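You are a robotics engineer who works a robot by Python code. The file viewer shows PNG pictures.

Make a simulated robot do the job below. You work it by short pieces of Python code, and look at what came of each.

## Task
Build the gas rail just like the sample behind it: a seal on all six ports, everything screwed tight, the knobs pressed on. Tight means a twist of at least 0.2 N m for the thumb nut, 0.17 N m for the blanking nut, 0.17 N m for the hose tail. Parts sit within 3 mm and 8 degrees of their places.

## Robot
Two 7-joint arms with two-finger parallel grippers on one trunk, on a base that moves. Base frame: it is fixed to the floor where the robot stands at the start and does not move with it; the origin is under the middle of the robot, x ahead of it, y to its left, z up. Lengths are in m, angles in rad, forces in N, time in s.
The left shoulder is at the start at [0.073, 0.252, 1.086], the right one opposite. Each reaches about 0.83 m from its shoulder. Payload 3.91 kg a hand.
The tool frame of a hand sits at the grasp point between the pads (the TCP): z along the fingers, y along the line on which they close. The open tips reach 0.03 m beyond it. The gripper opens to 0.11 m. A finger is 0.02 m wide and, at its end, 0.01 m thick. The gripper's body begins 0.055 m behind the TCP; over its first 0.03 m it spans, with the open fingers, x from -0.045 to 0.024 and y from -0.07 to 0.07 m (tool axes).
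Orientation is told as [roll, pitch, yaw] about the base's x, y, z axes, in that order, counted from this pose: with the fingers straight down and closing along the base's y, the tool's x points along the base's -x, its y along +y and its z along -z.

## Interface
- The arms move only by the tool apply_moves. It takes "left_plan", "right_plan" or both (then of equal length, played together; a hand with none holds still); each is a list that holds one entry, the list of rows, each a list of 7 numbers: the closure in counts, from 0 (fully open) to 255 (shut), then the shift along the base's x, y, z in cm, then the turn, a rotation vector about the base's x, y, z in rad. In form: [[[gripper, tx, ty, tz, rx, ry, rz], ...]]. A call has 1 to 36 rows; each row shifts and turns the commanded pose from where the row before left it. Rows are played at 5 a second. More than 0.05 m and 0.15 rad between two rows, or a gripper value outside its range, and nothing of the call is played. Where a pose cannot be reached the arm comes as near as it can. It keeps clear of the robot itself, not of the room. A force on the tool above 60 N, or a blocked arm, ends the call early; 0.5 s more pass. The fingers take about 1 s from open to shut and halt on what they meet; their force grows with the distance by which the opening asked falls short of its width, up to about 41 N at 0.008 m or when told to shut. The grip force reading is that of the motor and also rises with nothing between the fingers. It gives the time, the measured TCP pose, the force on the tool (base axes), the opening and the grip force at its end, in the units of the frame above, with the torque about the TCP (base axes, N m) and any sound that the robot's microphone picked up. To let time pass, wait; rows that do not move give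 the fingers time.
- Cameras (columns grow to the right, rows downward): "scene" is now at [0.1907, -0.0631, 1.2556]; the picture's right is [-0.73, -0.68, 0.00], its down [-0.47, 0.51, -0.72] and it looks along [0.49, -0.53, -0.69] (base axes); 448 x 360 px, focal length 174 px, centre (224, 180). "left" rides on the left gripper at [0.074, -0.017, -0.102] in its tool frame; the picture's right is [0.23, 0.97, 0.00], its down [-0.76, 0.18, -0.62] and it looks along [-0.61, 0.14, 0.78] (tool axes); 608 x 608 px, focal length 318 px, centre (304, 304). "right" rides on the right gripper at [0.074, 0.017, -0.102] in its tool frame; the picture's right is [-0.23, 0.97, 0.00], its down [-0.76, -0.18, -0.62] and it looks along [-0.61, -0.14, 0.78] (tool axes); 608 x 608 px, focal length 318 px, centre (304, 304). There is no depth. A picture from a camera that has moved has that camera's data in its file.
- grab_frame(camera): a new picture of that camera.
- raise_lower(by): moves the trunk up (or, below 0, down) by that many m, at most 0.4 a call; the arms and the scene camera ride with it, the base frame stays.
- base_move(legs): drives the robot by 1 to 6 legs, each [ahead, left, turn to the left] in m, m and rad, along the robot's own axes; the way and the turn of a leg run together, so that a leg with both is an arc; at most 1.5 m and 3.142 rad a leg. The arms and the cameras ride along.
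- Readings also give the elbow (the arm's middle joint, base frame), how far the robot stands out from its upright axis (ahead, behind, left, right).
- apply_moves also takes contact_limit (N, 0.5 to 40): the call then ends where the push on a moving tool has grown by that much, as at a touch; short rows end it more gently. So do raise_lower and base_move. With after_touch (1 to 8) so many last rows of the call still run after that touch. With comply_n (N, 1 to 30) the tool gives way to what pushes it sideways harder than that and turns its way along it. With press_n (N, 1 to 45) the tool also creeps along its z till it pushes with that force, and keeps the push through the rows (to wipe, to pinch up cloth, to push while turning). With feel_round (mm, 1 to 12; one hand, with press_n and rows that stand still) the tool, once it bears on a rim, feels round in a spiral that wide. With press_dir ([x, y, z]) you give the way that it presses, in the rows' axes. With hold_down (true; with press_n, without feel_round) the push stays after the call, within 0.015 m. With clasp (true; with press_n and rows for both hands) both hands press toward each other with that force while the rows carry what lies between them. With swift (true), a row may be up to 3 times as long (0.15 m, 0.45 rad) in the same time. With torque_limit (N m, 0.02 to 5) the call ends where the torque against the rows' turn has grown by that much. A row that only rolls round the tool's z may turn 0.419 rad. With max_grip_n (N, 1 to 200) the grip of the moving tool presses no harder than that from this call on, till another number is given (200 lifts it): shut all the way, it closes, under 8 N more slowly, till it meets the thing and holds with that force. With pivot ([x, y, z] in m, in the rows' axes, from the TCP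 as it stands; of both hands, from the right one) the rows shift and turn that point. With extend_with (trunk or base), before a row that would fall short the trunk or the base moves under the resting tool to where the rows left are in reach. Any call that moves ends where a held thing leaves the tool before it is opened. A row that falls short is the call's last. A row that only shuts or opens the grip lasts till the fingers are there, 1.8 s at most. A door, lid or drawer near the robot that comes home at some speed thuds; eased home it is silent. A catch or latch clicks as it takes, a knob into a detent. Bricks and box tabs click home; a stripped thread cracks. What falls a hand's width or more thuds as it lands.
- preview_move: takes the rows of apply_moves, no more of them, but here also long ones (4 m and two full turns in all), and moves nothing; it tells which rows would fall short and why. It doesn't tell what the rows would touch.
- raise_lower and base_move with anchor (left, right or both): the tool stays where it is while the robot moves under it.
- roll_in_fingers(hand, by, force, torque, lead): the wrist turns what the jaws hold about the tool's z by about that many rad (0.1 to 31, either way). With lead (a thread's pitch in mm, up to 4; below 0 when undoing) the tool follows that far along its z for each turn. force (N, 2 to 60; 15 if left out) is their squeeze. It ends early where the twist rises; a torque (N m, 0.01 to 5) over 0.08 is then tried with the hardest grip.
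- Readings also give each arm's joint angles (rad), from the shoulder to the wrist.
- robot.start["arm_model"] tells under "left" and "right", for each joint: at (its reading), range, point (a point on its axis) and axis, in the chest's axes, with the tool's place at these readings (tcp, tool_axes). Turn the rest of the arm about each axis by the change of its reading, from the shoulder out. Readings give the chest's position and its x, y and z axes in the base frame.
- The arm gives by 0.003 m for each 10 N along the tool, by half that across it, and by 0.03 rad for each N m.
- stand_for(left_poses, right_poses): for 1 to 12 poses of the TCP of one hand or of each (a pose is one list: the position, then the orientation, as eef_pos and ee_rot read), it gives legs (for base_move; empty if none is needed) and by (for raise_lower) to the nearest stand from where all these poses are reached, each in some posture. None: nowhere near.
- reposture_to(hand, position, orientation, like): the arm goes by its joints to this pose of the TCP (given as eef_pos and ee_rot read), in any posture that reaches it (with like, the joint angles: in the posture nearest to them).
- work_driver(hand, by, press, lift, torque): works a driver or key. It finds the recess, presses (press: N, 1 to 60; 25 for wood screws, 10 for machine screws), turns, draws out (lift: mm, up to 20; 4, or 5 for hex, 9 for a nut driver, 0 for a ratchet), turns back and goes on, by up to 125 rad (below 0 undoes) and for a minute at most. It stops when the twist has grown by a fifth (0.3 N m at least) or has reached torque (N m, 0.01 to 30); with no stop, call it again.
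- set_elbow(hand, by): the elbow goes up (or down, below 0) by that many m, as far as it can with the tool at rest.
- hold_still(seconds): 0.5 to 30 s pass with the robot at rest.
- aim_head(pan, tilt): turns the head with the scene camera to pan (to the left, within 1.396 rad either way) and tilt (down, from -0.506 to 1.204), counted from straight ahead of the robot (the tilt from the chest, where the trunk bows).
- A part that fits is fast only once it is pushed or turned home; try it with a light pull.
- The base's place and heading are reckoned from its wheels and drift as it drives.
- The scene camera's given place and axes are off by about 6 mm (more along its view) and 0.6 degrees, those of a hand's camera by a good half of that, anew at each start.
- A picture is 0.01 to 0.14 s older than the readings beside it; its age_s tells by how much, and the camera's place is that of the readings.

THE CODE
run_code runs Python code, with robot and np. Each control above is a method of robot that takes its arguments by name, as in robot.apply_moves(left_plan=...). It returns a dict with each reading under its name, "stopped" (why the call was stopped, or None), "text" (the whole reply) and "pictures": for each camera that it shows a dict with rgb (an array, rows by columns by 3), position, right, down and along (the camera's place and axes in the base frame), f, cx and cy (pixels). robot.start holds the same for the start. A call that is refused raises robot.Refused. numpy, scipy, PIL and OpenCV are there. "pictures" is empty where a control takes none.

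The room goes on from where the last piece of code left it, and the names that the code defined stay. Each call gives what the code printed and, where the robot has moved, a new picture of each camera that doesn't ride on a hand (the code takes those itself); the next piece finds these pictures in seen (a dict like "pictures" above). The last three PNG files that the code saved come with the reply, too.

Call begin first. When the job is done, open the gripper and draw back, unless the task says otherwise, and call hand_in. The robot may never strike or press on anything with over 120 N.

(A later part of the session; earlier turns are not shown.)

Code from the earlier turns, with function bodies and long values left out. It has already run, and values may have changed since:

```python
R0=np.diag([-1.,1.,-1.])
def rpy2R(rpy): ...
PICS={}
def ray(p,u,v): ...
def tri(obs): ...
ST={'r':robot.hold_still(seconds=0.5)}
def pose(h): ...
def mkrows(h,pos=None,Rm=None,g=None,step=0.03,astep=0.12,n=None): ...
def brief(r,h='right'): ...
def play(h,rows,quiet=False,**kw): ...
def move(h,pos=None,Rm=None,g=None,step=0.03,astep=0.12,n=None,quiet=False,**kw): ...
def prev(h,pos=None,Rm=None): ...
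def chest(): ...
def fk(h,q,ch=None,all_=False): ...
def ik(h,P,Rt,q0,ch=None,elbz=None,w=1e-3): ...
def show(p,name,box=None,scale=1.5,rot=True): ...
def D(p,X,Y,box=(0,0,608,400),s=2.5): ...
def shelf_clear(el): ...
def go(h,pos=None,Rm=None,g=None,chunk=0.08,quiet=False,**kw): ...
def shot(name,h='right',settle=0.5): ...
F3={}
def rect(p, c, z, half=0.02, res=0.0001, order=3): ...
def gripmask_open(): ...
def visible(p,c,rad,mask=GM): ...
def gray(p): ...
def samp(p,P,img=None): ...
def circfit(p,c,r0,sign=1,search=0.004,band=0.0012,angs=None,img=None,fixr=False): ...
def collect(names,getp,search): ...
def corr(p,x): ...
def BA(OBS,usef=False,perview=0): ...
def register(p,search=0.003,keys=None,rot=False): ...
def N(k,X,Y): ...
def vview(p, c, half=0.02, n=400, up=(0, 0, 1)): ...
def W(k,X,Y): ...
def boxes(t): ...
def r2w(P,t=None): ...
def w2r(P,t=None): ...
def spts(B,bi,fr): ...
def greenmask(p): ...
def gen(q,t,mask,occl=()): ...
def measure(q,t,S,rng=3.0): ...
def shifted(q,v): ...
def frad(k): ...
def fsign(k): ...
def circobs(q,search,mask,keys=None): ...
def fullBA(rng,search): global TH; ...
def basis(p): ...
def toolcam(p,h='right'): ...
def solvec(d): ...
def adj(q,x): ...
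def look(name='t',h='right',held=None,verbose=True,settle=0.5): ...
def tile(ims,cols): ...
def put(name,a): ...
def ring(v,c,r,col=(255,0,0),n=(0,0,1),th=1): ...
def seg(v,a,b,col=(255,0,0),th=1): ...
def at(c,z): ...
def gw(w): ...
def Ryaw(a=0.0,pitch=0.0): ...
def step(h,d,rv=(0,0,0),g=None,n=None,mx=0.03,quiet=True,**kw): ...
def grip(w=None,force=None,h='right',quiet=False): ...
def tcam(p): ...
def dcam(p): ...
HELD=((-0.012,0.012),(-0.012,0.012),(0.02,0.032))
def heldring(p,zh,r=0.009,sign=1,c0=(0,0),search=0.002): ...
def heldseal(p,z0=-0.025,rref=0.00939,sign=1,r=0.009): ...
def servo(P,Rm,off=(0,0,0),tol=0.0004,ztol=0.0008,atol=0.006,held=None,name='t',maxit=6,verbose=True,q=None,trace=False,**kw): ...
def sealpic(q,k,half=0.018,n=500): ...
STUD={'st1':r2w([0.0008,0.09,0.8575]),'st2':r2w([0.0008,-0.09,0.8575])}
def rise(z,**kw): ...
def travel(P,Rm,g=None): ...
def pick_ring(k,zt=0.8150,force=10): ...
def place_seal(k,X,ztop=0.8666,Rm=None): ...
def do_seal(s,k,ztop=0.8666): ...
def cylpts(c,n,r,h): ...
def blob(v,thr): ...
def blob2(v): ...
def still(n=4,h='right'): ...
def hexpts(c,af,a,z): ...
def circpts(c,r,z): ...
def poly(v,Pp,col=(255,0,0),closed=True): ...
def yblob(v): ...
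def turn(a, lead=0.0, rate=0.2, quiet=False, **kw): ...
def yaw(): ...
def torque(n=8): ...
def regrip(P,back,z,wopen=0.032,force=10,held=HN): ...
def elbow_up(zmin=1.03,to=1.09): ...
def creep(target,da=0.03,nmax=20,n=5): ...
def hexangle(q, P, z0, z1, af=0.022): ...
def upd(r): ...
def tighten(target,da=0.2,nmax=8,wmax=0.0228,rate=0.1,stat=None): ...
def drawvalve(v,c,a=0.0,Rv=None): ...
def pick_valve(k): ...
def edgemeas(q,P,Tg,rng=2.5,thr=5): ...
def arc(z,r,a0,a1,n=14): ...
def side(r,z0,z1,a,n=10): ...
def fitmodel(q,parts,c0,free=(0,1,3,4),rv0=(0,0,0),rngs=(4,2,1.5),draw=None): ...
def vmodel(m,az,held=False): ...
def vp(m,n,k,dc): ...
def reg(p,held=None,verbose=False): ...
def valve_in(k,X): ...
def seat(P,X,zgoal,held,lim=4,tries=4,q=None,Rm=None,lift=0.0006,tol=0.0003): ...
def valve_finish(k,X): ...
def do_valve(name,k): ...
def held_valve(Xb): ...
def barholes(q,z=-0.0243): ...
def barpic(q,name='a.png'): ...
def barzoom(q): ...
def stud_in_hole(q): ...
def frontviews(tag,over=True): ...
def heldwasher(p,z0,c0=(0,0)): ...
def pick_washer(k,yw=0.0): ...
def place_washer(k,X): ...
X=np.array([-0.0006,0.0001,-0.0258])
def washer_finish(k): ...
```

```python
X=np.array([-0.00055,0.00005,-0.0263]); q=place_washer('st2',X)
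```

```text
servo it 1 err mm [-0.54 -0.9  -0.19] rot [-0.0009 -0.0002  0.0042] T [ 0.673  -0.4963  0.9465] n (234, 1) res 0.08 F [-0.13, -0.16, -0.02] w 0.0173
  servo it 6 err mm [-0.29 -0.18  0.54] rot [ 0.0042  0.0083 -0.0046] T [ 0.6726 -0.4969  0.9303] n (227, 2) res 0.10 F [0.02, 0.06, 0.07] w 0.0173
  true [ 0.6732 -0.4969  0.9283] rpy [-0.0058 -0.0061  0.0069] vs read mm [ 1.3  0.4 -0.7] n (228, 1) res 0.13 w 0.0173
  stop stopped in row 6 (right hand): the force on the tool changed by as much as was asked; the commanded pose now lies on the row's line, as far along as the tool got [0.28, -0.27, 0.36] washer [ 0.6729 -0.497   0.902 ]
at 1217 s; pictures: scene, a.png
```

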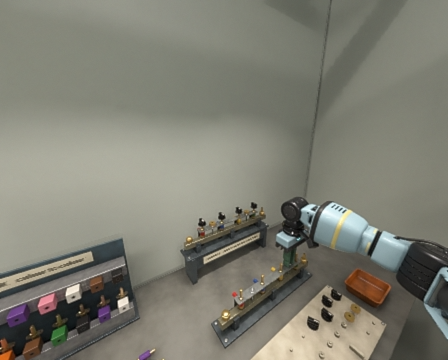

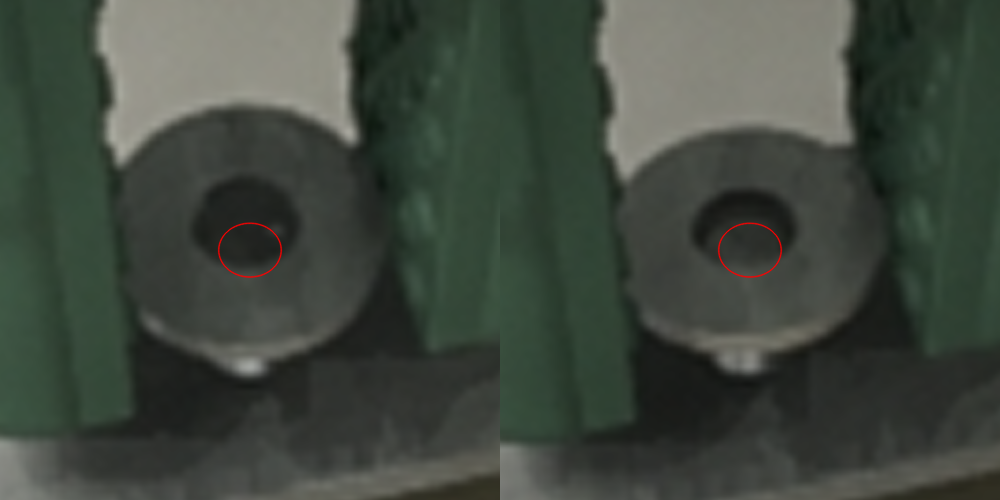

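```python
P=STUD['st2']
step('right',[-0.0009,0,0.001])
q=look('t',held=HELD); d=dcam(q); fi=circfit(d,[-0.0005,0,-0.0258],0.0034,0,0.0015,band=0.0008); print(fi,heldring(q,-0.0258,0.009,0,search=0.003))
q=servo(at(P,0.903),Ryaw(0),off=R0@X,held=HELD,q=q,tol=0.00025,ztol=0.001,atol=0.012,contact_limit=2,trace=True)
v=vview(q,at(P,0.9015),0.016,500); ring(v,at(P,0.9015),0.002); put('a.png',v['rgb'])
```

```text
true [ 0.6732 -0.497   0.9293] rpy [-0.0051 -0.0058  0.0061] vs read mm [ 0.6  1.3 -0.4] n (227, 2) res 0.09 w 0.0173
(array([-0.0004,  0.0001, -0.0258]), np.float64(0.003125431328114703), 0.00015220950844789896, 1.0) (array([-0.0012,  0.0003, -0.0258]), np.float64(0.008592555223192066), 0.00010530953980271082, 0.9782608695652174)
     [-0.9   0.   -0.04] [ 0.0051  0.0058 -0.0043]
     [ 0.62  0.42 -0.42] [ 0.0044  0.0069 -0.0049]
     [-0.09 -0.61  0.88] [ 0.0051  0.0057 -0.004 ]
     [-0.06 -0.66 -0.13] [ 0.006   0.0054 -0.0043]
     [ 0.58  0.3  -0.17] [ 0.0051  0.0061 -0.0032]
     [ 0.53  0.22 -0.18] [ 0.0051  0.0061 -0.0034]
     [ 0.06 -0.37 -0.42] [ 0.0024  0.0075 -0.0042]
  servo it 6 err mm [ 0.06 -0.37 -0.42] rot [ 0.0024  0.0075 -0.0042] T [ 0.6722 -0.4967  0.9297] n (230, 1) res 0.11 F [0.17, 0.08, -0.45] w 0.0173
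at 1224 s; pictures: scene, a.png
```

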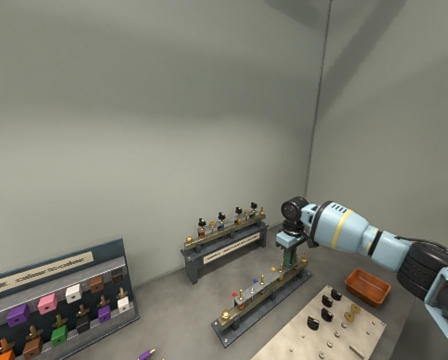

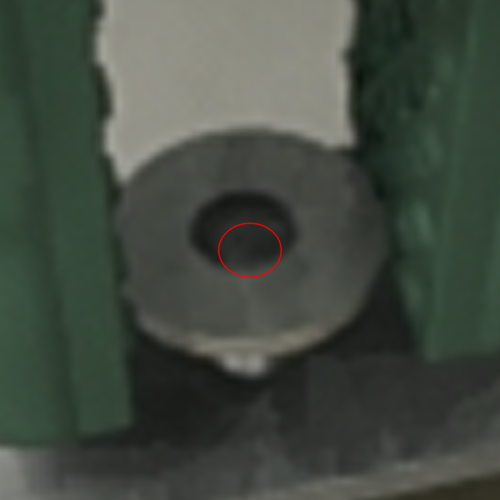

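```python
ims=[]
for i in range(7):
    b=q['T']+q['R']@R0@X; e=(P+[-0.0002,0,0]-b)[:2]
    r=step('right',[0.6*e[0],0.6*e[1],max(-0.0015,0.9218-q['T'][2])],n=3,contact_limit=2.5); 
    q=look('t',held=HELD,verbose=False); b=q['T']+q['R']@R0@X; F=ST['r']['right_mean force']; print(i,bool(r['stopped']),F,np.round((b-P)*1000,2))
    v=vview(q,at(P,0.9015),0.016,400); ring(v,at(P,0.9015),0.002); ims.append(v)
    if r['stopped'] or q['T'][2]<0.9225: break
put('a.png',tile(ims,4))
```

```text
0 False [0.53, 0.18, -0.04] [-0.53 -0.22 44.29]
1 False [-0.47, 0.38, 0.35] [ 0.2  -0.58 42.42]
2 False [-0.39, -1.08, 0.07] [ 0.1   0.77 41.41]
3 False [0.13, 0.24, 0.13] [-0.07  0.65 40.41]
4 False [0.24, -0.17, 0.25] [-0.58 -0.07 38.25]
at 1231 s; pictures: scene, a.png
```

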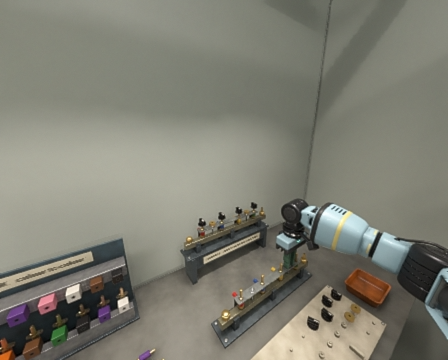

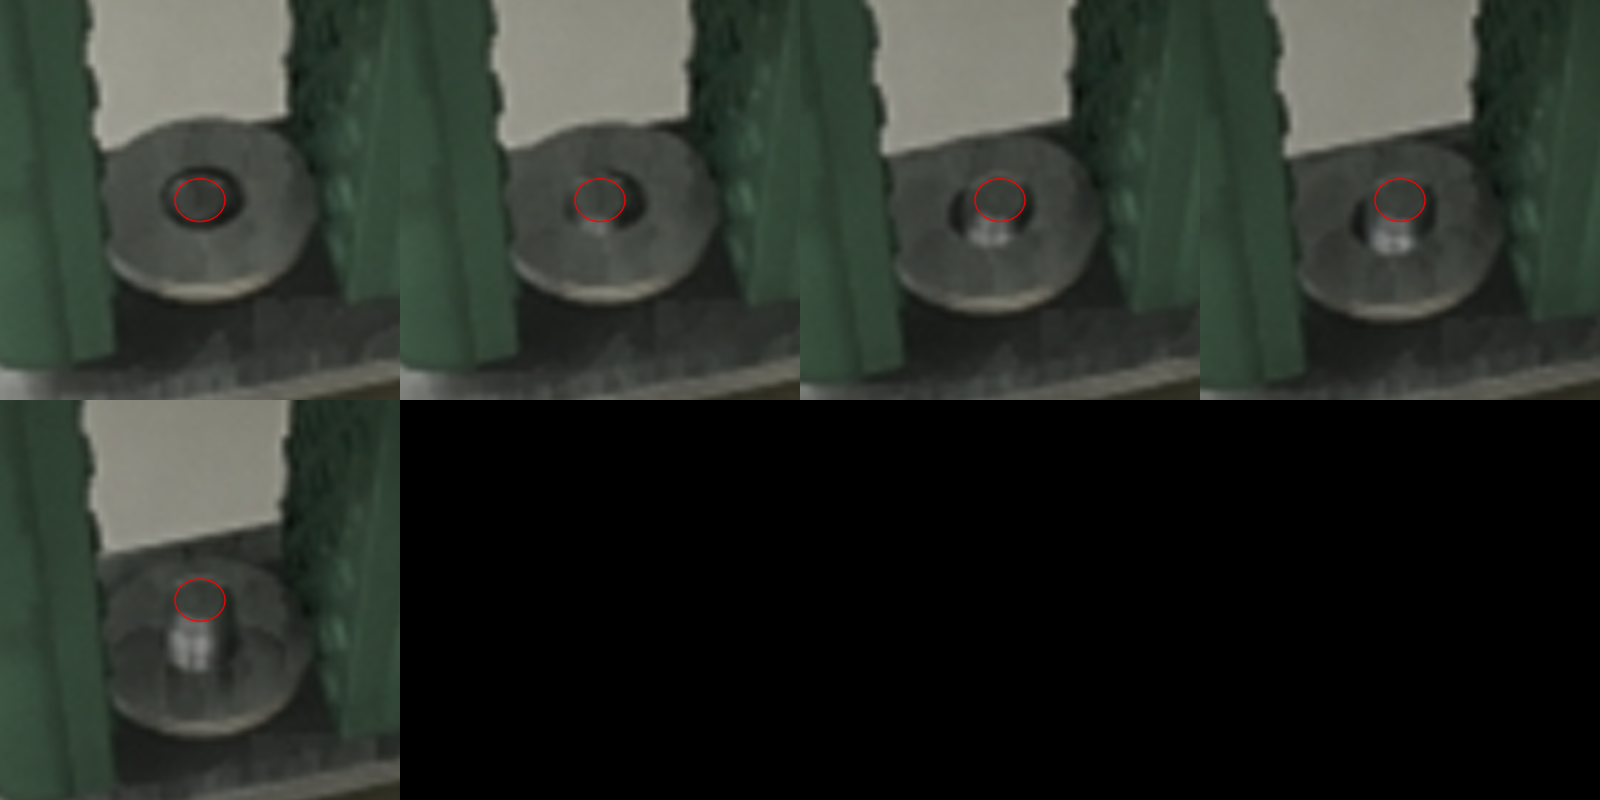

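```python
a=washer_finish('st2'); rise(0.98)
put('a.png',frontviews('Y',False))
go('right',[0.52,-0.47,0.96],Ryaw(0),g=gw(0.11),quiet=True,chunk=0.1)
go('right',[0.50,-0.50,0.92],rpy2R([0,0,-1.4]),quiet=True,chunk=0.1); q=look('K0')
go('right',[0.49,-0.51,0.89],rpy2R([0,-0.4,-1.4]),quiet=True,chunk=0.05); q=look('K1')
show(q,'b.png',(0,0,608,400),2.5)
go('right',[0.50,-0.50,0.93],rpy2R([0,0,-1.4]),quiet=True,chunk=0.1)
```

```text
true [ 0.6722 -0.4976  0.951 ] rpy [-0.0037 -0.0067  0.0058] vs read mm [ 1.2  2.7 -0.1] n (234, 2) res 0.07 w 0.0275
  true [ 0.5993 -0.4891  0.9254] rpy [ 0.0007 -0.6981  0.0023] vs read mm [ 1.1  1.5 -0.3] n (319, 0) res 0.27 w 0.1097
  true [ 0.5985 -0.3196  0.924 ] rpy [ 0.0007 -0.6999 -0.0023] vs read mm [ 0.5  2.8 -0.3] n (355, 0) res 0.25 w 0.1097
  true [ 0.4996 -0.4988  0.9198] rpy [-0.0022 -0.0014 -1.4007] vs read mm [0.2 0.8 0.8] n (131, 2) res 0.10 w 0.1097
  true [ 0.4918 -0.5082  0.8917] rpy [-0.0083 -0.3988 -1.3986] vs read mm [ 1.2  0.2 -0.8] n (154, 1) res 0.20 w 0.1097
at 1257 s; pictures: scene, a.png, b.png
```

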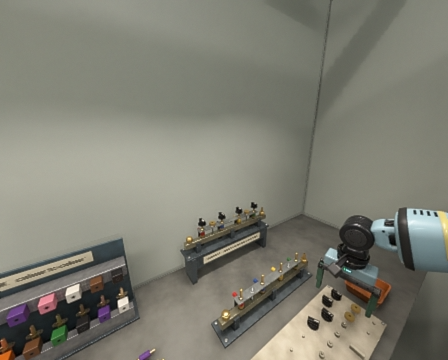

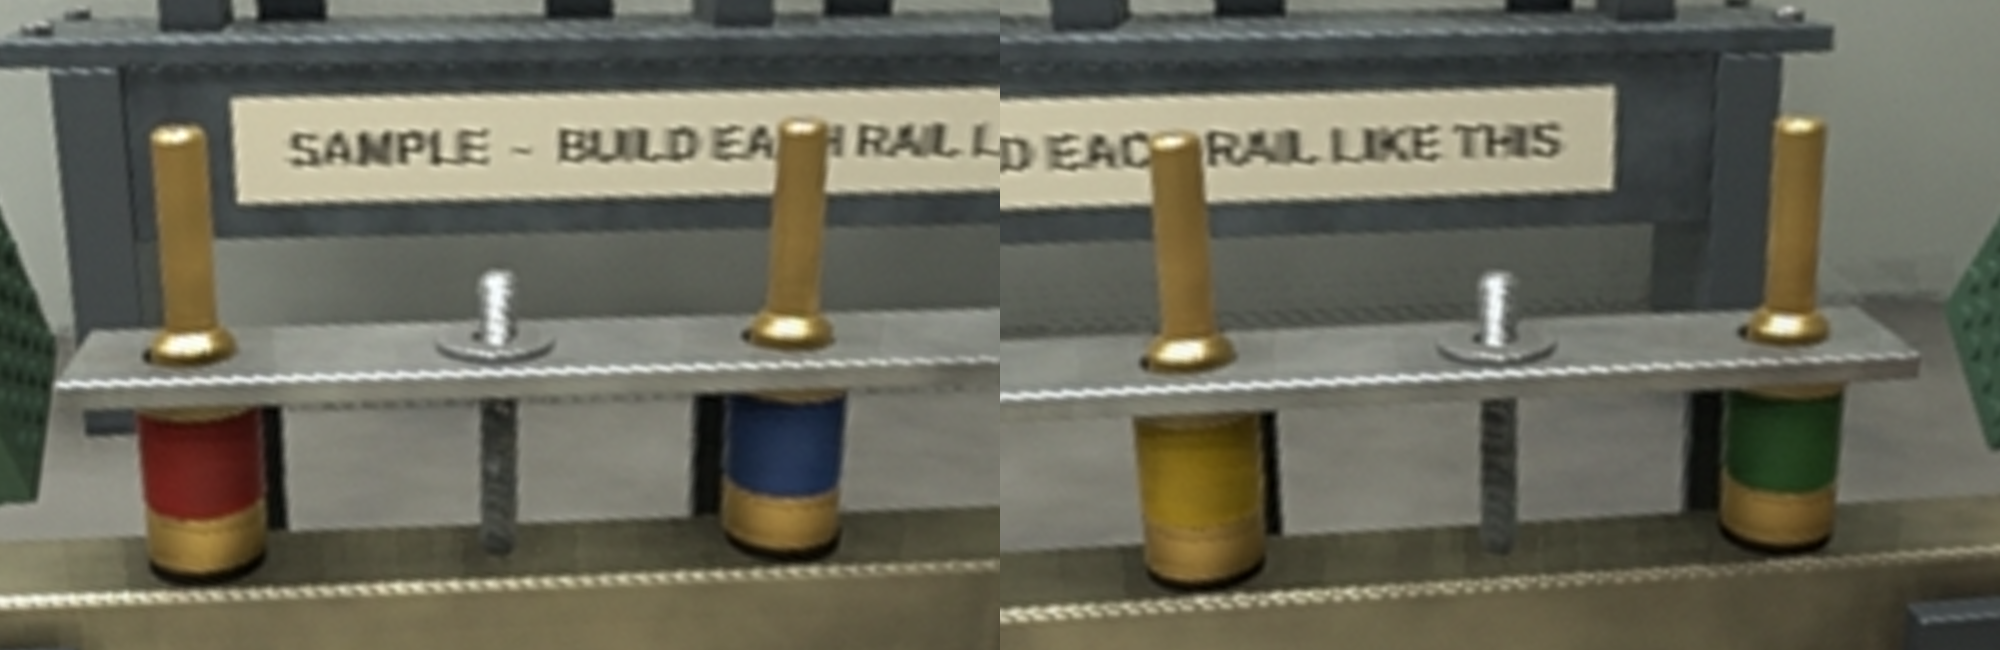

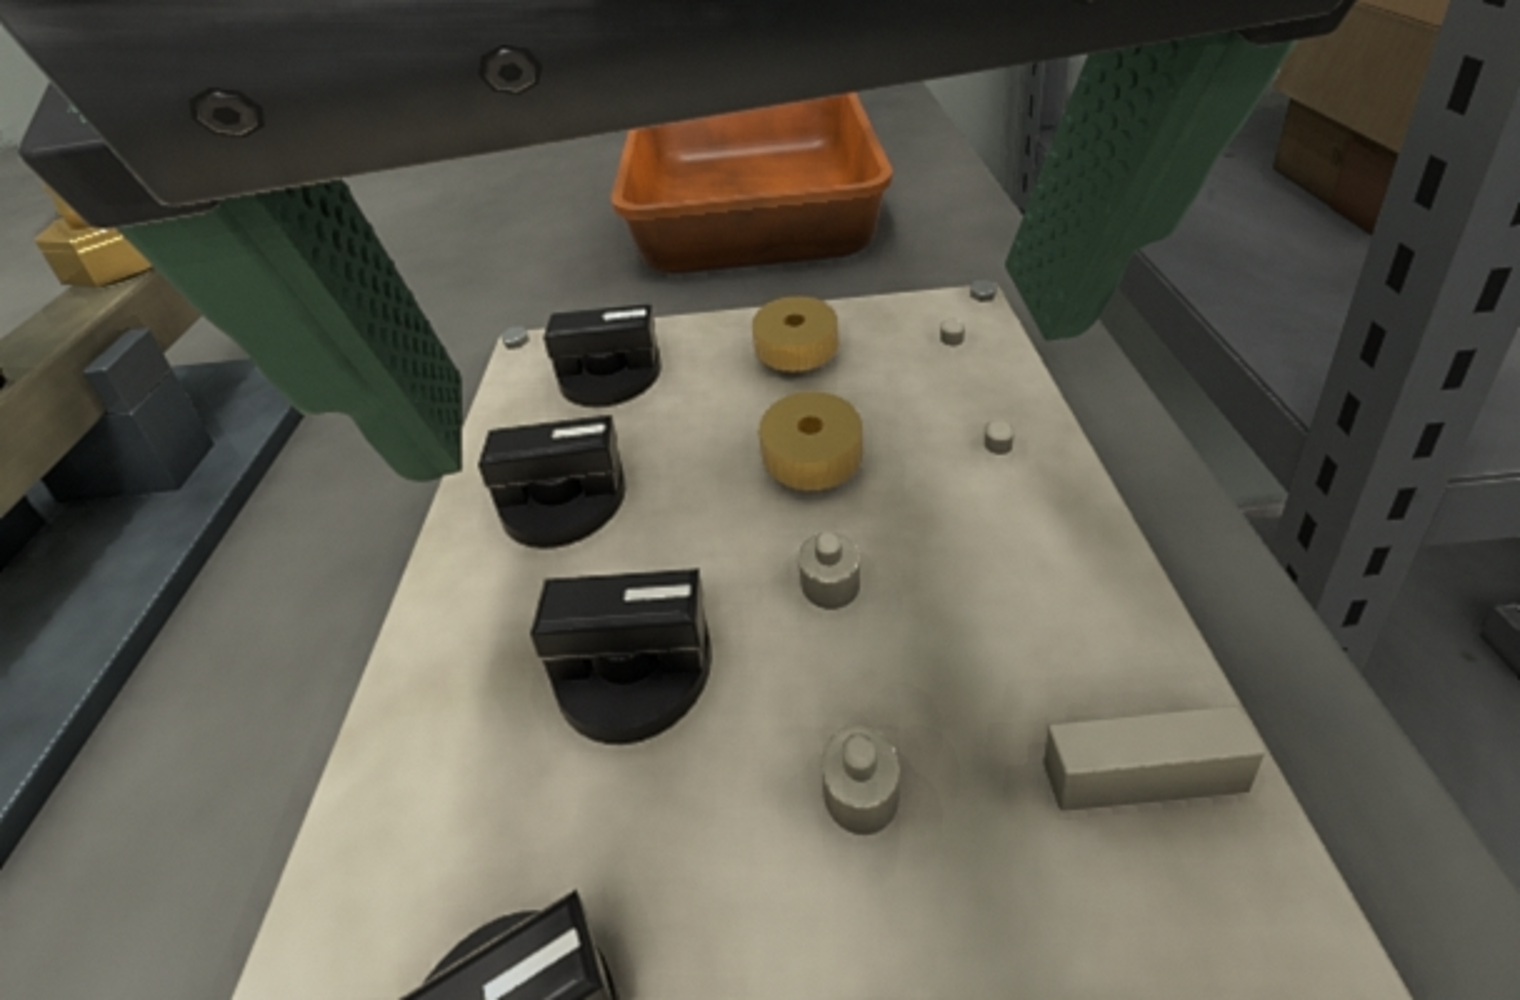

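```python
d=dcam(PICS['F200'])
for XY in [(400,668),(372,565),(330,560),(300,440),(240,255),(800,540),(808,472),(862,455),(900,330),(945,152)]:
    u,v=450-XY[0]/4,400-XY[1]/4; o,dd=ray(d,u,v); Pq=o+dd*(-0.0097-o[0])/dd[0]; print(XY,'outer thickness mm %.1f'%((abs(Pq[1])-0.0119)*1000),'above tip %.1f'%((Pq[2]+0.03)*1000))
HTN=((-0.015,0.015),(-0.015,0.015),(0.017,0.035))
def pick_nut(k):
    c=F3[k]; Rm=Ryaw(0); go('right',at(c,0.93),Rm,g=gw(0.034),quiet=True,chunk=0.1)
    q=servo(at(c,0.868),Rm,tol=0.001,ztol=0.002)
    print('  nut at',circfit(q,at(c,0.8203),0.003,1,0.002,band=0.0008))
    q=servo(at(c,0.8410),Rm,tol=0.0004,ztol=0.0007,q=q,contact_limit=4)
    Xr=R0@(q['R'].T@(at(c,0.8203)-q['T'])); print('  expected top in hand',Xr*1000); f0=circfit(dcam(q),Xr,0.003,1,0.002,band=0.0008); print('  before',f0)
    grip(None,20); F3.pop(k)
    step('right',[0,0,0.02],mx=0.005)
    q1=look('h',held=HTN); f1=circfit(dcam(q1),Xr,0.003,1,0.002,band=0.0008); print('  after',f1)
    v0=vview(dcam(q),Xr,0.022,600); v1=vview(dcam(q1),Xr,0.022,600)
    for v,f in ((v0,f0),(v1,f1)): ring(v,f[0],0.013); ring(v,f[0],0.003); ring(v,f[0]-[0,0,0.0097],0.013,(0,0,255))
    put('a.png',tile([v0,v1],2)); return Xr,f0,f1
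Xr,f0,f1=pick_nut('n1')
```

```text
(400, 668) outer thickness mm 11.0 above tip 4.5
(372, 565) outer thickness mm 11.1 above tip 26.8
(330, 560) outer thickness mm 14.8 above tip 29.2
(300, 440) outer thickness mm 14.3 above tip 48.5
(240, 255) outer thickness mm 14.6 above tip 70.5
(800, 540) outer thickness mm 10.6 above tip 14.1
(808, 472) outer thickness mm 9.6 above tip 27.6
(862, 455) outer thickness mm 15.2 above tip 28.7
(900, 330) outer thickness mm 15.3 above tip 48.0
(945, 152) outer thickness mm 14.7 above tip 69.0
  servo it 1 err mm [ 0.55  0.11 -0.22] rot [-0.0048 -0.001   0.0012] T [ 0.4824 -0.5475  0.8682] n (49, 3) res 0.13 F [-0.14, -0.38, 0.17] w 0.0348
  nut at (array([ 0.483 , -0.5473,  0.8203]), np.float64(0.003257925667770194), 4.973494721543224e-05, 1.0)
  servo it 6 err mm [ 1.14  0.13 -0.03] rot [ 0.002  -0.0008 -0.0003] T [ 0.4818 -0.5475  0.841 ] n (48, 2) res 0.11 F [0.12, 0.08, 0.26] w 0.0348
  expected top in hand [  1.1547   0.1702 -20.7295]
  before (array([ 0.0012,  0.0002, -0.0207]), np.float64(0.0032754848771405875), 4.390965046407406e-05, 1.0)
t=1271.9 pos=[0.4813, -0.5483, 0.8408] rot=[-0.004, 0.002, 0.003] F=[0.1, -0.09, 0.12] M=[-0.01, 0.02, -0.03] w=0.0253 gf=17.7 elb=[0.2154, -0.5285, 1.1869] | right joints allow a turn about the tool's z of: [2.967, -2.967]
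  true [ 0.4822 -0.5474  0.8619] rpy [-0.0021  0.0013  0.0017] vs read mm [0.5 1.1 0.5] n (50, 2) res 0.10 w 0.0253
  after (array([ 0.0011,  0.    , -0.0207]), np.float64(0.0032259452801072087), 5.121351124765536e-05, 1.0)
at 1274 s; pictures: scene, a.png
```

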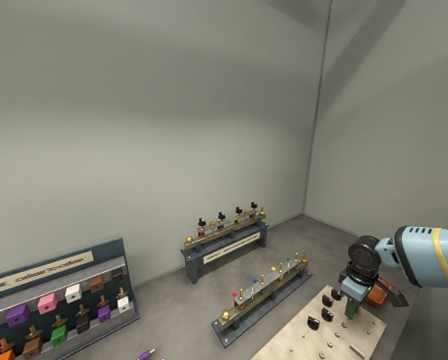

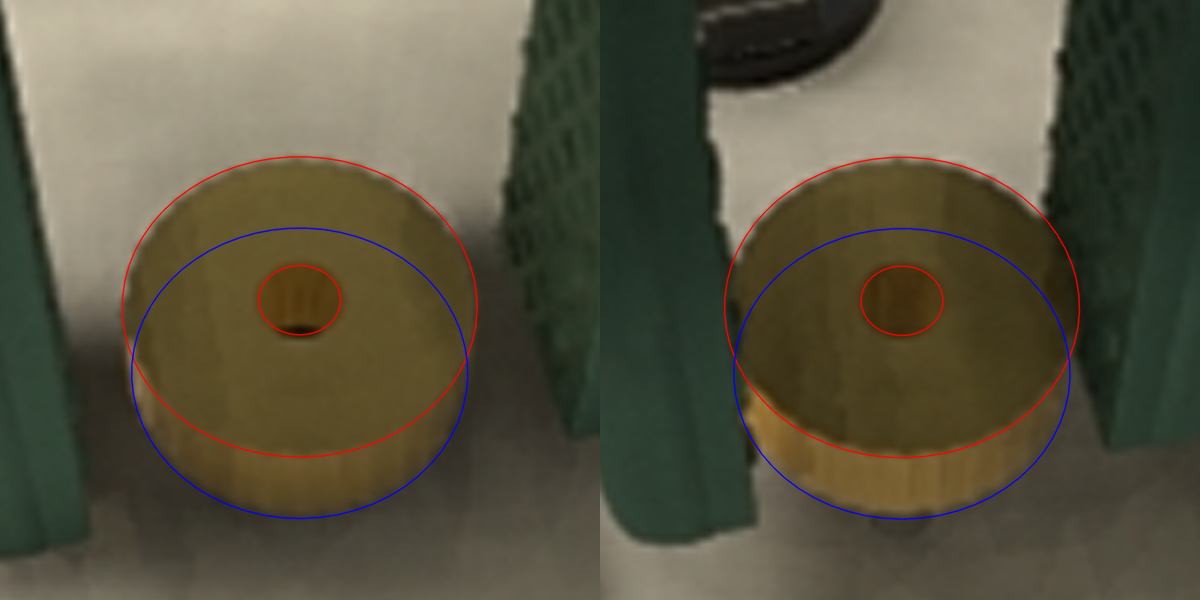

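```python
def nut_on(k,X):
    P=STUD[k]; travel(P,Ryaw(0))
    q=servo(at(P,0.92),Ryaw(0),off=R0@X,held=HTN,tol=0.001,ztol=0.002)
    q=servo(at(P,0.904),Ryaw(0),off=R0@X,held=HTN,q=q,tol=0.0003,atol=0.007,contact_limit=2)
    v0=vview(q,at(P,0.908),0.025,500)
    for i in range(8):
        b=q['T']+q['R']@R0@X; e=(P-b)[:2]
        r=step('right',[0.6*e[0],0.6*e[1],-0.0017],n=3,contact_limit=3)
        q=look('t',held=HTN,verbose=False); b=q['T']+q['R']@R0@X; F=ST['r']['right_mean force']; print(i,bool(r['stopped']),F,np.round((b-P)[:2]*1000,2),'z %.4f'%b[2])
        if r['stopped'] or F[2]>2: break
    v1=vview(q,at(P,0.908),0.025,500); put('a.png',tile([v0,v1],2)); return q
X=np.array([0.0011,0,-0.0334]); q=nut_on('st1',X)
```

```text
servo it 3 err mm [-0.14  0.01  0.15] rot [ 0.0035 -0.002   0.0013] T [ 0.6707 -0.317   0.9532] n (279, 1) res 0.08 F [-0.32, -0.01, -0.67] w 0.0253
  servo it 6 err mm [-0.46  0.38  0.03] rot [ 0.0043 -0.0025  0.0009] T [ 0.6711 -0.3174  0.9374] n (269, 1) res 0.10 F [0.1, 0.31, -0.41] w 0.0253
0 False [0.14, 0.17, -0.38] [ 0.45 -0.45] z 0.9016
1 False [-0.07, 0.26, -0.03] [-0.07 -0.82] z 0.9009
2 False [0.37, -0.24, -0.48] [ 0.57 -0.21] z 0.8987
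3 True [0.03, -0.01, -0.34] [-0.28 -0.07] z 0.8964
at 1295 s; pictures: scene, a.png
```

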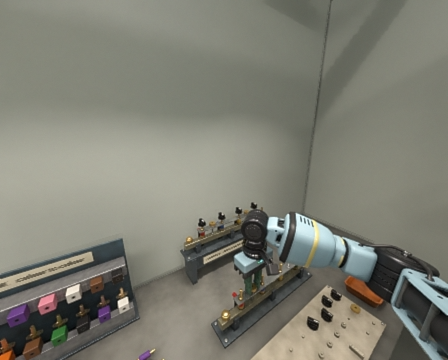

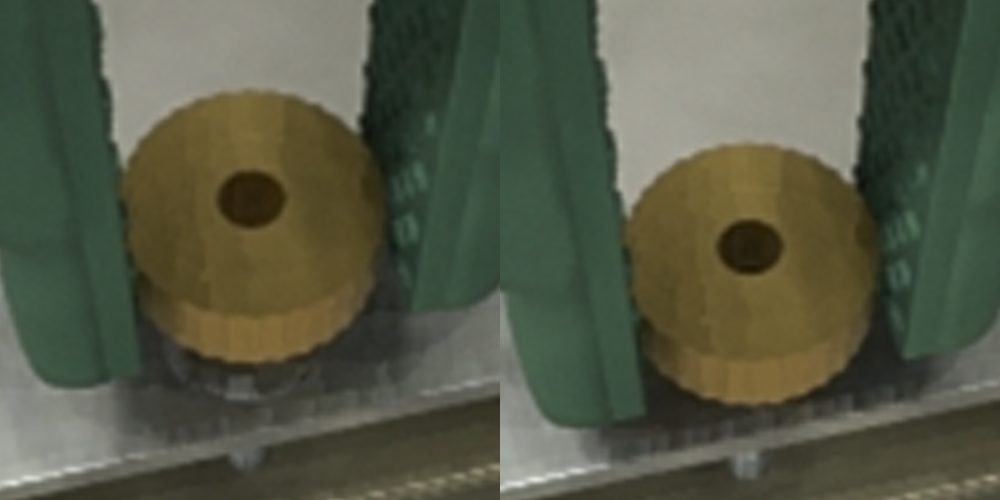

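```python
def nuttop(q,P):
    # height of the nut's top from where its hole shows along the stud's axis
    f=circfit(q,at(P,0.907),0.0032,1,0.003,band=0.0008); o=q['position']; d=f[0]-o; u=(P-o)[:2]; t=(u@u)/(d[:2]@u); return o[2]+t*d[2]
def run_down(k,X,q,nmax=9):
    P=STUD[k]; pv=q['R']@R0@X
    r=turn(2*np.pi/3,press_n=4,torque_limit=0.15,pivot=list(map(float,pv))); tot=2*np.pi/3; ims=[]
    z=q['T'][2]-0.0005
    for i in range(nmax):
        grip(0.034,quiet=True); turn(-np.pi*2/3,rate=0.35,quiet=True); elbow_up(1.02,1.08)
        q=look('t',held=HTN,verbose=False); zt=nuttop(q,P); z=max(0.9255,zt+0.0205)
        ims.append(vview(q,at(P,0.903),0.02,300))
        regrip(P,np.pi/3,z,wopen=0.034,force=12,held=HTN); y1=yaw()
        r=turn(np.pi,rate=0.1,press_n=3,torque_limit=0.12,quiet=True); tot+=y1-yaw()
        print('stroke',i,'nut top before %.4f'%zt,'total %.2f'%tot,'M',r['right_moment'],'F',r['right_force'],'w',r['right_grip_width'],'stop',bool(r['stopped']))
        if r['stopped']: break
    put('a.png',tile(ims,5)); return tot
tot=run_down('st1',X,q,5)
```

```text
t=1297.5 pos=[0.6719, -0.3179, 0.9286] rot=[0.001, 0.005, -2.094] F=[2.2, 1.0, 3.0] M=[0.03, -0.03, -0.01] w=0.0253 gf=17.5 elb=[0.4097, -0.4635, 1.0474] | right joints allow a turn about the tool's z of: [0.349, -5.585]
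  servo it 0 err mm [ 0.02 -0.03  0.75] rot [ 0.0012 -0.0008 -0.0046] T [ 0.6716 -0.3171  0.9278] n (196, 2) res 0.10 F [-0.19, 0.18, -0.25] w 0.034
  regrip w 0.0256 F [-0.23, 0.02, -0.15] M [-0.01, 0.02, -0.03]
stroke 0 nut top before 0.9081 total 5.23 M [0.01, 0.03, 0.03] F [0.1, -1.1, 2.0] w 0.0256 stop False
  servo it 1 err mm [-0.22  0.02 -0.15] rot [ 0.001   0.0002 -0.0039] T [ 0.6718 -0.3171  0.9283] n (194, 2) res 0.07 F [0.22, 0.06, 0.21] w 0.034
  regrip w 0.0253 F [-0.04, 0.06, 0.1] M [-0.02, -0.02, 0.01]
stroke 1 nut top before 0.9077 total 8.37 M [0.0, -0.03, 0.03] F [-0.3, 0.3, 2.5] w 0.0253 stop False
  servo it 1 err mm [0.28 0.18 0.89] rot [0.0042 0.0025 0.0038] T [ 0.6713 -0.3173  0.9268] n (196, 2) res 0.08 F [0.15, -0.36, -0.28] w 0.0344
  regrip w 0.0251 F [-0.19, -0.04, 0.02] M [0.0, -0.01, 0.02]
stroke 2 nut top before 0.9072 total 11.51 M [0.04, 0.01, 0.04] F [2.3, 1.3, 2.2] w 0.0251 stop False
  servo it 4 err mm [-0.61 -0.27  0.32] rot [ 0.0017 -0.0014  0.0021] T [ 0.6722 -0.3169  0.927 ] n (193, 2) res 0.12 F [0.35, 0.03, -0.14] w 0.0343
  regrip w 0.0251 F [-0.3, -0.09, 0.24] M [-0.02, 0.0, -0.02]
stroke 3 nut top before 0.9068 total 14.65 M [0.01, -0.02, 0.0] F [0.4, -0.3, 3.7] w 0.0251 stop False
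  servo it 1 err mm [ 0.44  0.09 -0.24] rot [0.0004 0.0001 0.0012] T [ 0.6712 -0.3172  0.9269] n (193, 2) res 0.12 F [-0.02, -0.3, -0.3] w 0.0342
  regrip w 0.0251 F [0.39, 0.04, 0.0] M [-0.02, 0.01, -0.01]
stroke 4 nut top before 0.9062 total 17.78 M [-0.05, 0.02, 0.03] F [0.3, -1.0, 2.6] w 0.025 stop False
at 1372 s; pictures: scene, a.png
```

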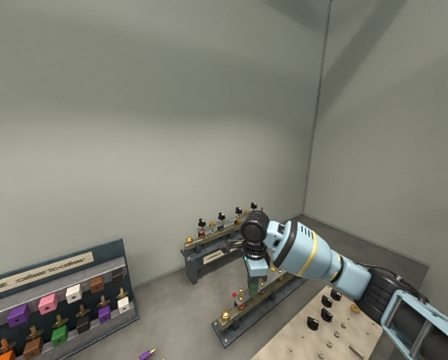

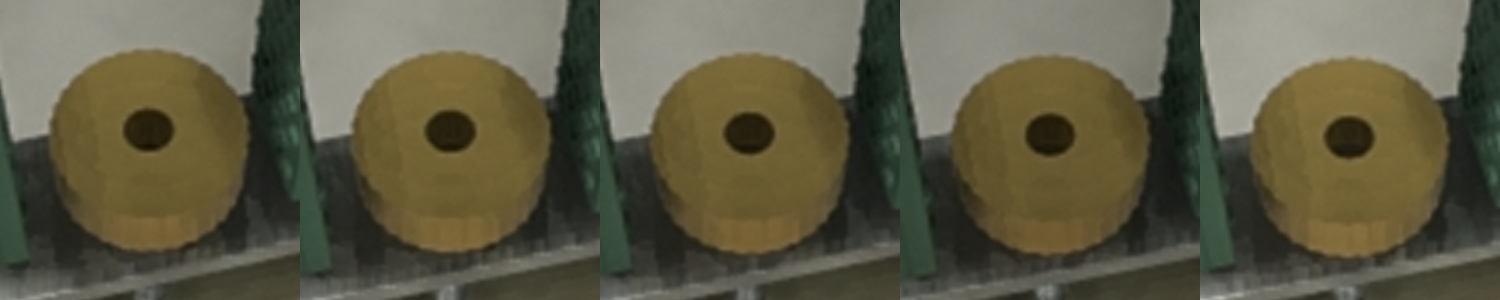

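```python
def strokes(k,tot,nmax=4):
    P=STUD[k]; ims=[]
    for i in range(nmax):
        grip(0.034,quiet=True); turn(yaw(),rate=0.35,quiet=True); elbow_up(1.02,1.08)
        q=look('t',held=HTN,verbose=False); zt=nuttop(q,P); z=max(0.9255,zt+0.0205)
        ims.append(vview(q,at(P,0.903),0.02,300))
        regrip(P,np.pi/3,z,wopen=0.034,force=12,held=HTN); y1=yaw()
        r=turn(np.pi,rate=0.1,press_n=3,torque_limit=0.12,quiet=True); tot+=y1-yaw()
        print('stroke',i,'nut top before %.4f'%zt,'total %.2f'%tot,'M',r['right_moment'],'F',r['right_force'],'w',r['right_grip_width'],'stop',bool(r['stopped']),'yaw',yaw())
        if r['stopped']: break
    put('a.png',tile(ims,4)); return tot
tot=strokes('st1',tot,3)
```

```text
servo it 0 err mm [ 0.32 -0.47  0.96] rot [ 0.0039 -0.0036  0.0019] T [ 0.6713 -0.3167  0.9252] n (191, 2) res 0.09 F [0.34, 0.06, -0.13] w 0.0343
  regrip w 0.025 F [1.34, -0.74, 0.06] M [-0.03, -0.03, -0.03]
stroke 0 nut top before 0.9056 total 20.92 M [-0.02, -0.12, 0.03] F [4.6, -0.7, 3.0] w 0.0249 stop False yaw -2.09
  servo it 1 err mm [ 0.34 -0.31 -0.65] rot [ 0.0025  0.0035 -0.0034] T [ 0.6713 -0.3168  0.9265] n (198, 2) res 0.08 F [0.16, 0.59, 0.07] w 0.0336
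  regrip w 0.0247 F [0.38, -0.1, -0.09] M [-0.02, 0.04, 0.02]
stroke 1 nut top before 0.9053 total 24.06 M [0.03, -0.03, 0.05] F [3.1, -0.3, 2.4] w 0.0247 stop False yaw -2.092
  servo it 0 err mm [-0.1  -0.09  0.58] rot [0.0034 0.0026 0.0034] T [ 0.6717 -0.317   0.9249] n (197, 2) res 0.12 F [0.34, 0.1, 0.01] w 0.0336
  regrip w 0.0247 F [-0.35, 0.22, -0.01] M [0.02, 0.0, 0.02]
stroke 2 nut top before 0.9048 total 24.58 M [0.01, 0.01, -0.03] F [0.3, 0.2, 0.3] w 0.0249 stop True yaw 0.523
at 1412 s; pictures: scene, a.png
```

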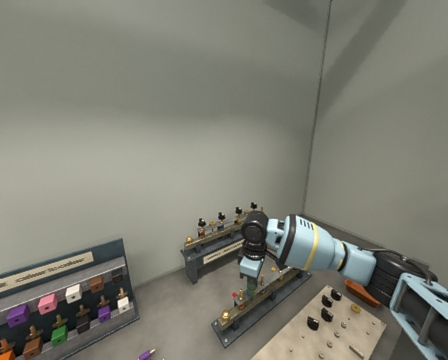

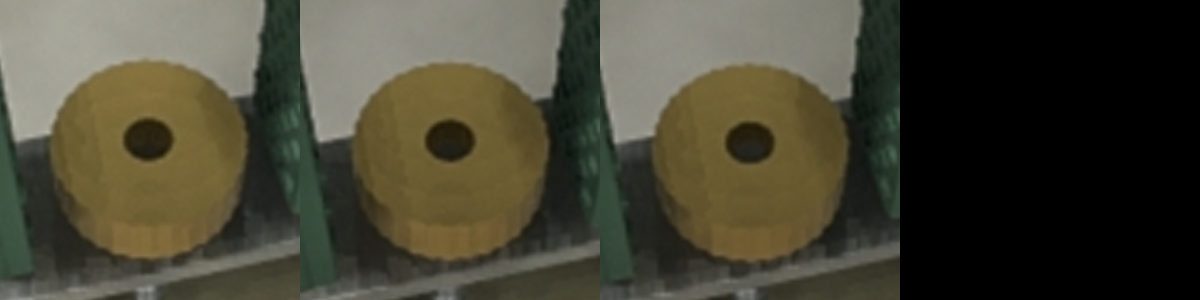

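```python
grip(0.034,quiet=True); turn(yaw(),rate=0.3,quiet=True); step('right',[0,0,0.02],mx=0.01); rise(0.98)
Xr,f0,f1=pick_nut('n2')
```

```text
servo it 1 err mm [0.6  0.3  0.95] rot [-0.0036  0.0001 -0.001 ] T [ 0.4824 -0.5936  0.8671] n (43, 2) res 0.15 F [-0.04, -0.22, -0.16] w 0.0341
  nut at (array([ 0.483 , -0.5933,  0.8203]), np.float64(0.003199781297710853), 4.690890941398489e-05, 1.0)
  servo it 3 err mm [-0.25 -0.15 -0.09] rot [-0.0033 -0.0001 -0.0003] T [ 0.4832 -0.5932  0.8411] n (34, 2) res 0.11 F [0.28, -0.4, 0.45] w 0.0341
  expected top in hand [ -0.2487  -0.2218 -20.7891]
  before (array([-0.0001, -0.0001, -0.0208]), np.float64(0.0032292822005011317), 5.215140993241967e-05, 1.0)
t=1427.4 pos=[0.4824, -0.5939, 0.8426] rot=[0.003, -0.002, 0.001] F=[0.23, 0.17, 0.0] M=[-0.02, 0.0, 0.01] w=0.0252 gf=18.5 elb=[0.2215, -0.5331, 1.1788] | right joints allow a turn about the tool's z of: [3.142, -2.793]
  true [ 0.4832 -0.5927  0.8617] rpy [ 0.0024 -0.0024  0.0015] vs read mm [1.6 1.6 0.6] n (37, 1) res 0.09 w 0.0252
  after (array([-0.0001,  0.0002, -0.0208]), np.float64(0.0031693901317903163), 0.0001000841913504386, 1.0)
at 1429 s; pictures: scene, a.png
```

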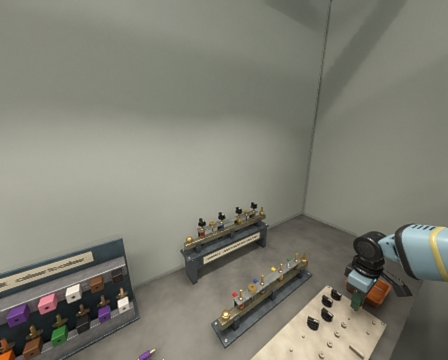

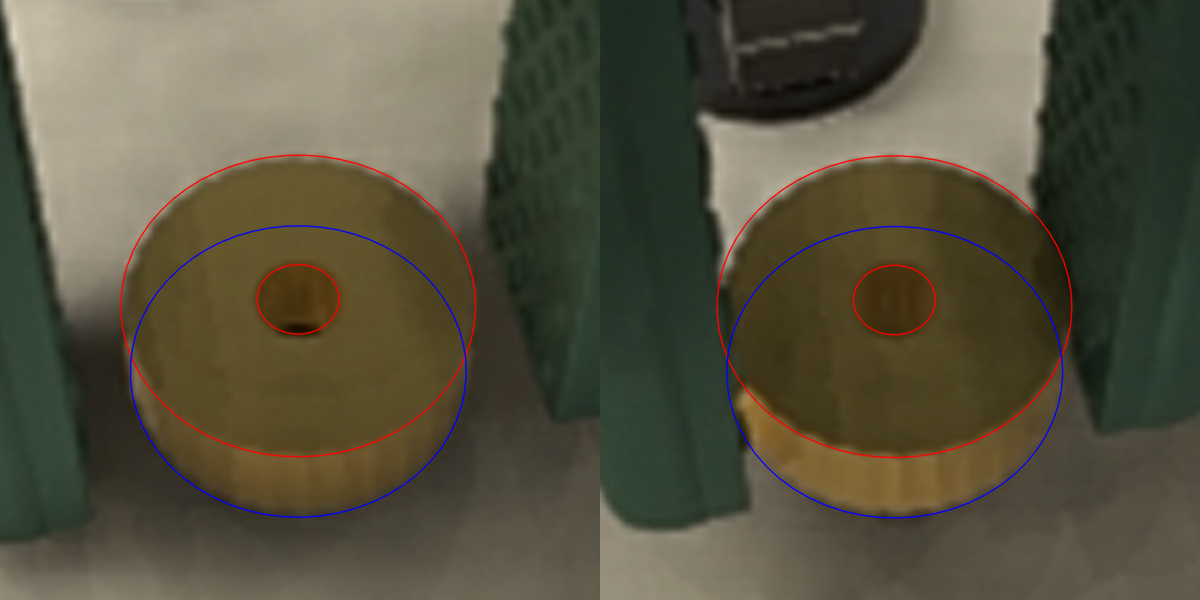

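```python
X=np.array([-0.0001,0.0001,-0.0335]); q=nut_on('st2',X)
```

```text
servo it 1 err mm [-0.86  0.53 -0.48] rot [-0.0029  0.0006  0.0002] T [ 0.6729 -0.4978  0.954 ] n (233, 2) res 0.10 F [0.21, -0.39, -0.11] w 0.0252
  servo it 6 err mm [-0.66  0.19  0.33] rot [-0.0012 -0.0016 -0.0003] T [ 0.6728 -0.4975  0.9372] n (226, 1) res 0.12 F [-0.08, -0.05, -0.01] w 0.0252
0 False [0.23, -0.21, 0.08] [-0.55 -0.84] z 0.9021
1 False [0.03, 0.04, -0.1] [0.01 0.06] z 0.9004
2 False [0.12, -0.08, -0.44] [ 0.09 -0.04] z 0.8993
3 False [0.08, 0.0, -0.38] [ 0.2 -0.1] z 0.8969
4 False [-0.07, -1.16, 1.53] [-0.17  0.11] z 0.8963
5 True [-0.82, -1.13, 0.34] [-0.17  0.1 ] z 0.8963
at 1449 s; pictures: scene, a.png
```

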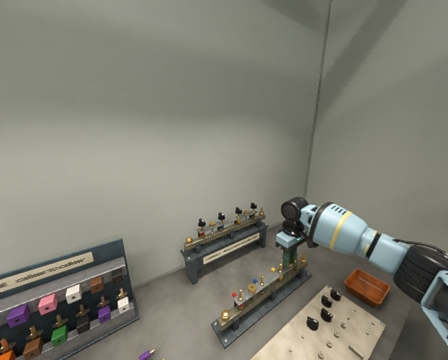

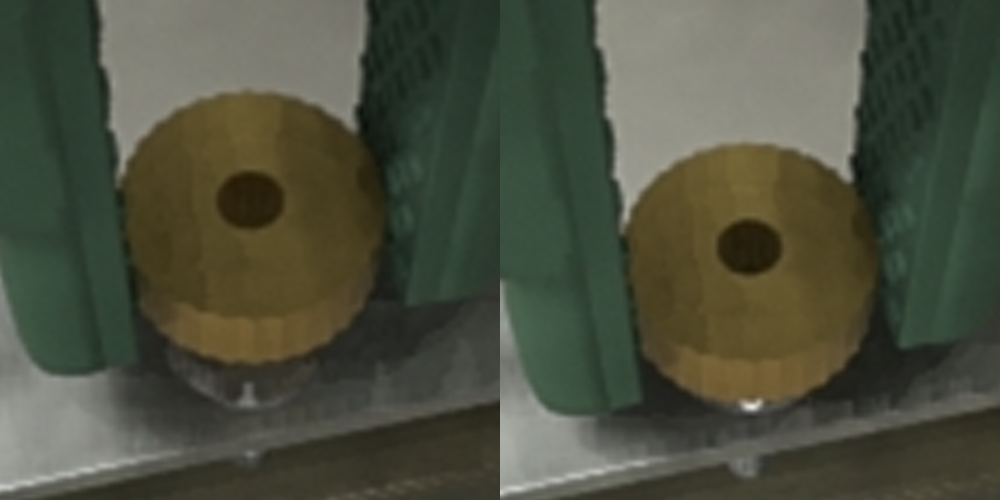

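```python
tot2=run_down('st2',X,q,9)
```

```text
t=1452.0 pos=[0.671, -0.497, 0.9286] rot=[0.002, 0.0, -2.095] F=[0.0, -0.9, 4.7] M=[0.01, 0.03, 0.02] w=0.0252 gf=18.4 elb=[0.3659, -0.4965, 1.0719] | right joints allow a turn about the tool's z of: [0.873, -5.061]
  servo it 4 err mm [-0.14 -0.68  0.03] rot [-0.004  -0.0031 -0.    ] T [ 0.6721 -0.4964  0.9286] n (218, 0) res 0.09 F [-0.01, 0.09, 0.08] w 0.0339
  regrip w 0.0255 F [0.17, 0.38, 0.06] M [0.02, 0.0, -0.01]
stroke 0 nut top before 0.9081 total 5.23 M [0.02, -0.01, 0.04] F [0.9, 0.1, 3.2] w 0.0255 stop False
  servo it 2 err mm [ 0.44  0.46 -0.18] rot [ 0.0007 -0.0063  0.0014] T [ 0.6715 -0.4976  0.9283] n (222, 0) res 0.09 F [0.02, -0.06, 0.1] w 0.0341
  regrip w 0.0254 F [0.41, 0.08, 0.16] M [0.04, 0.02, -0.01]
stroke 1 nut top before 0.9077 total 8.37 M [0.02, -0.04, 0.02] F [1.6, 1.6, 2.0] w 0.0254 stop False
  servo it 1 err mm [ 0.21 -0.32  0.06] rot [-0.0018 -0.0024  0.0032] T [ 0.6717 -0.4968  0.9275] n (222, 0) res 0.09 F [-0.13, 0.07, -0.3] w 0.0344
  regrip w 0.0254 F [0.29, -0.11, 0.04] M [-0.03, 0.03, -0.01]
stroke 2 nut top before 0.9071 total 11.50 M [0.0, 0.04, 0.01] F [1.0, -0.2, 2.9] w 0.0251 stop False
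  servo it 1 err mm [-0.19 -0.2   0.55] rot [ 0.0026 -0.0056 -0.0001] T [ 0.6721 -0.4969  0.9265] n (215, 0) res 0.12 F [0.06, -0.31, 0.03] w 0.0341
  regrip w 0.0252 F [1.43, -0.83, -0.14] M [-0.01, 0.01, 0.0]
stroke 3 nut top before 0.9065 total 14.64 M [-0.03, -0.04, 0.05] F [2.5, 0.1, 3.0] w 0.0247 stop False
  servo it 1 err mm [-0.4  -0.01  0.1 ] rot [-0.0006 -0.0044  0.0009] T [ 0.6723 -0.4971  0.9265] n (218, 0) res 0.10 F [0.09, 0.15, 0.13] w 0.0338
  regrip w 0.0249 F [-0.06, 0.07, -0.08] M [-0.02, 0.02, 0.03]
stroke 4 nut top before 0.9061 total 17.78 M [0.0, -0.01, 0.04] F [1.2, -0.9, 2.1] w 0.0249 stop False
  servo it 1 err mm [0.21 0.21 0.25] rot [-0.0013 -0.0013 -0.0005] T [ 0.6717 -0.4973  0.9259] n (217, 0) res 0.10 F [0.06, 0.4, 0.05] w 0.0336
  regrip w 0.0246 F [0.34, 0.19, 0.06] M [0.02, -0.02, -0.01]
stroke 5 nut top before 0.9057 total 20.92 M [-0.03, -0.01, 0.0] F [1.9, 1.4, 2.7] w 0.0246 stop False
  servo it 1 err mm [ 0.11 -0.5   0.43] rot [-0.0005 -0.0014  0.0018] T [ 0.6718 -0.4966  0.9251] n (217, 0) res 0.10 F [0.42, -0.18, 0.05] w 0.0338
  regrip w 0.0247 F [0.35, -0.17, -0.04] M [0.02, 0.03, -0.01]
stroke 6 nut top before 0.9050 total 24.05 M [0.01, 0.03, 0.1] F [0.5, -0.4, 2.1] w 0.0247 stop False
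  servo it 2 err mm [-0.43  0.26 -0.13] rot [-0.0008 -0.0051 -0.0008] T [ 0.6724 -0.4974  0.9256] n (214, 0) res 0.09 F [-0.08, -0.07, -0.37] w 0.0337
  regrip w 0.0248 F [-0.28, 0.07, -0.09] M [0.0, -0.02, -0.02]
stroke 7 nut top before 0.9046 total 24.63 M [-0.06, 0.01, -0.02] F [-1.1, -0.2, 1.0] w 0.0248 stop True
at 1570 s; pictures: scene, a.png
```

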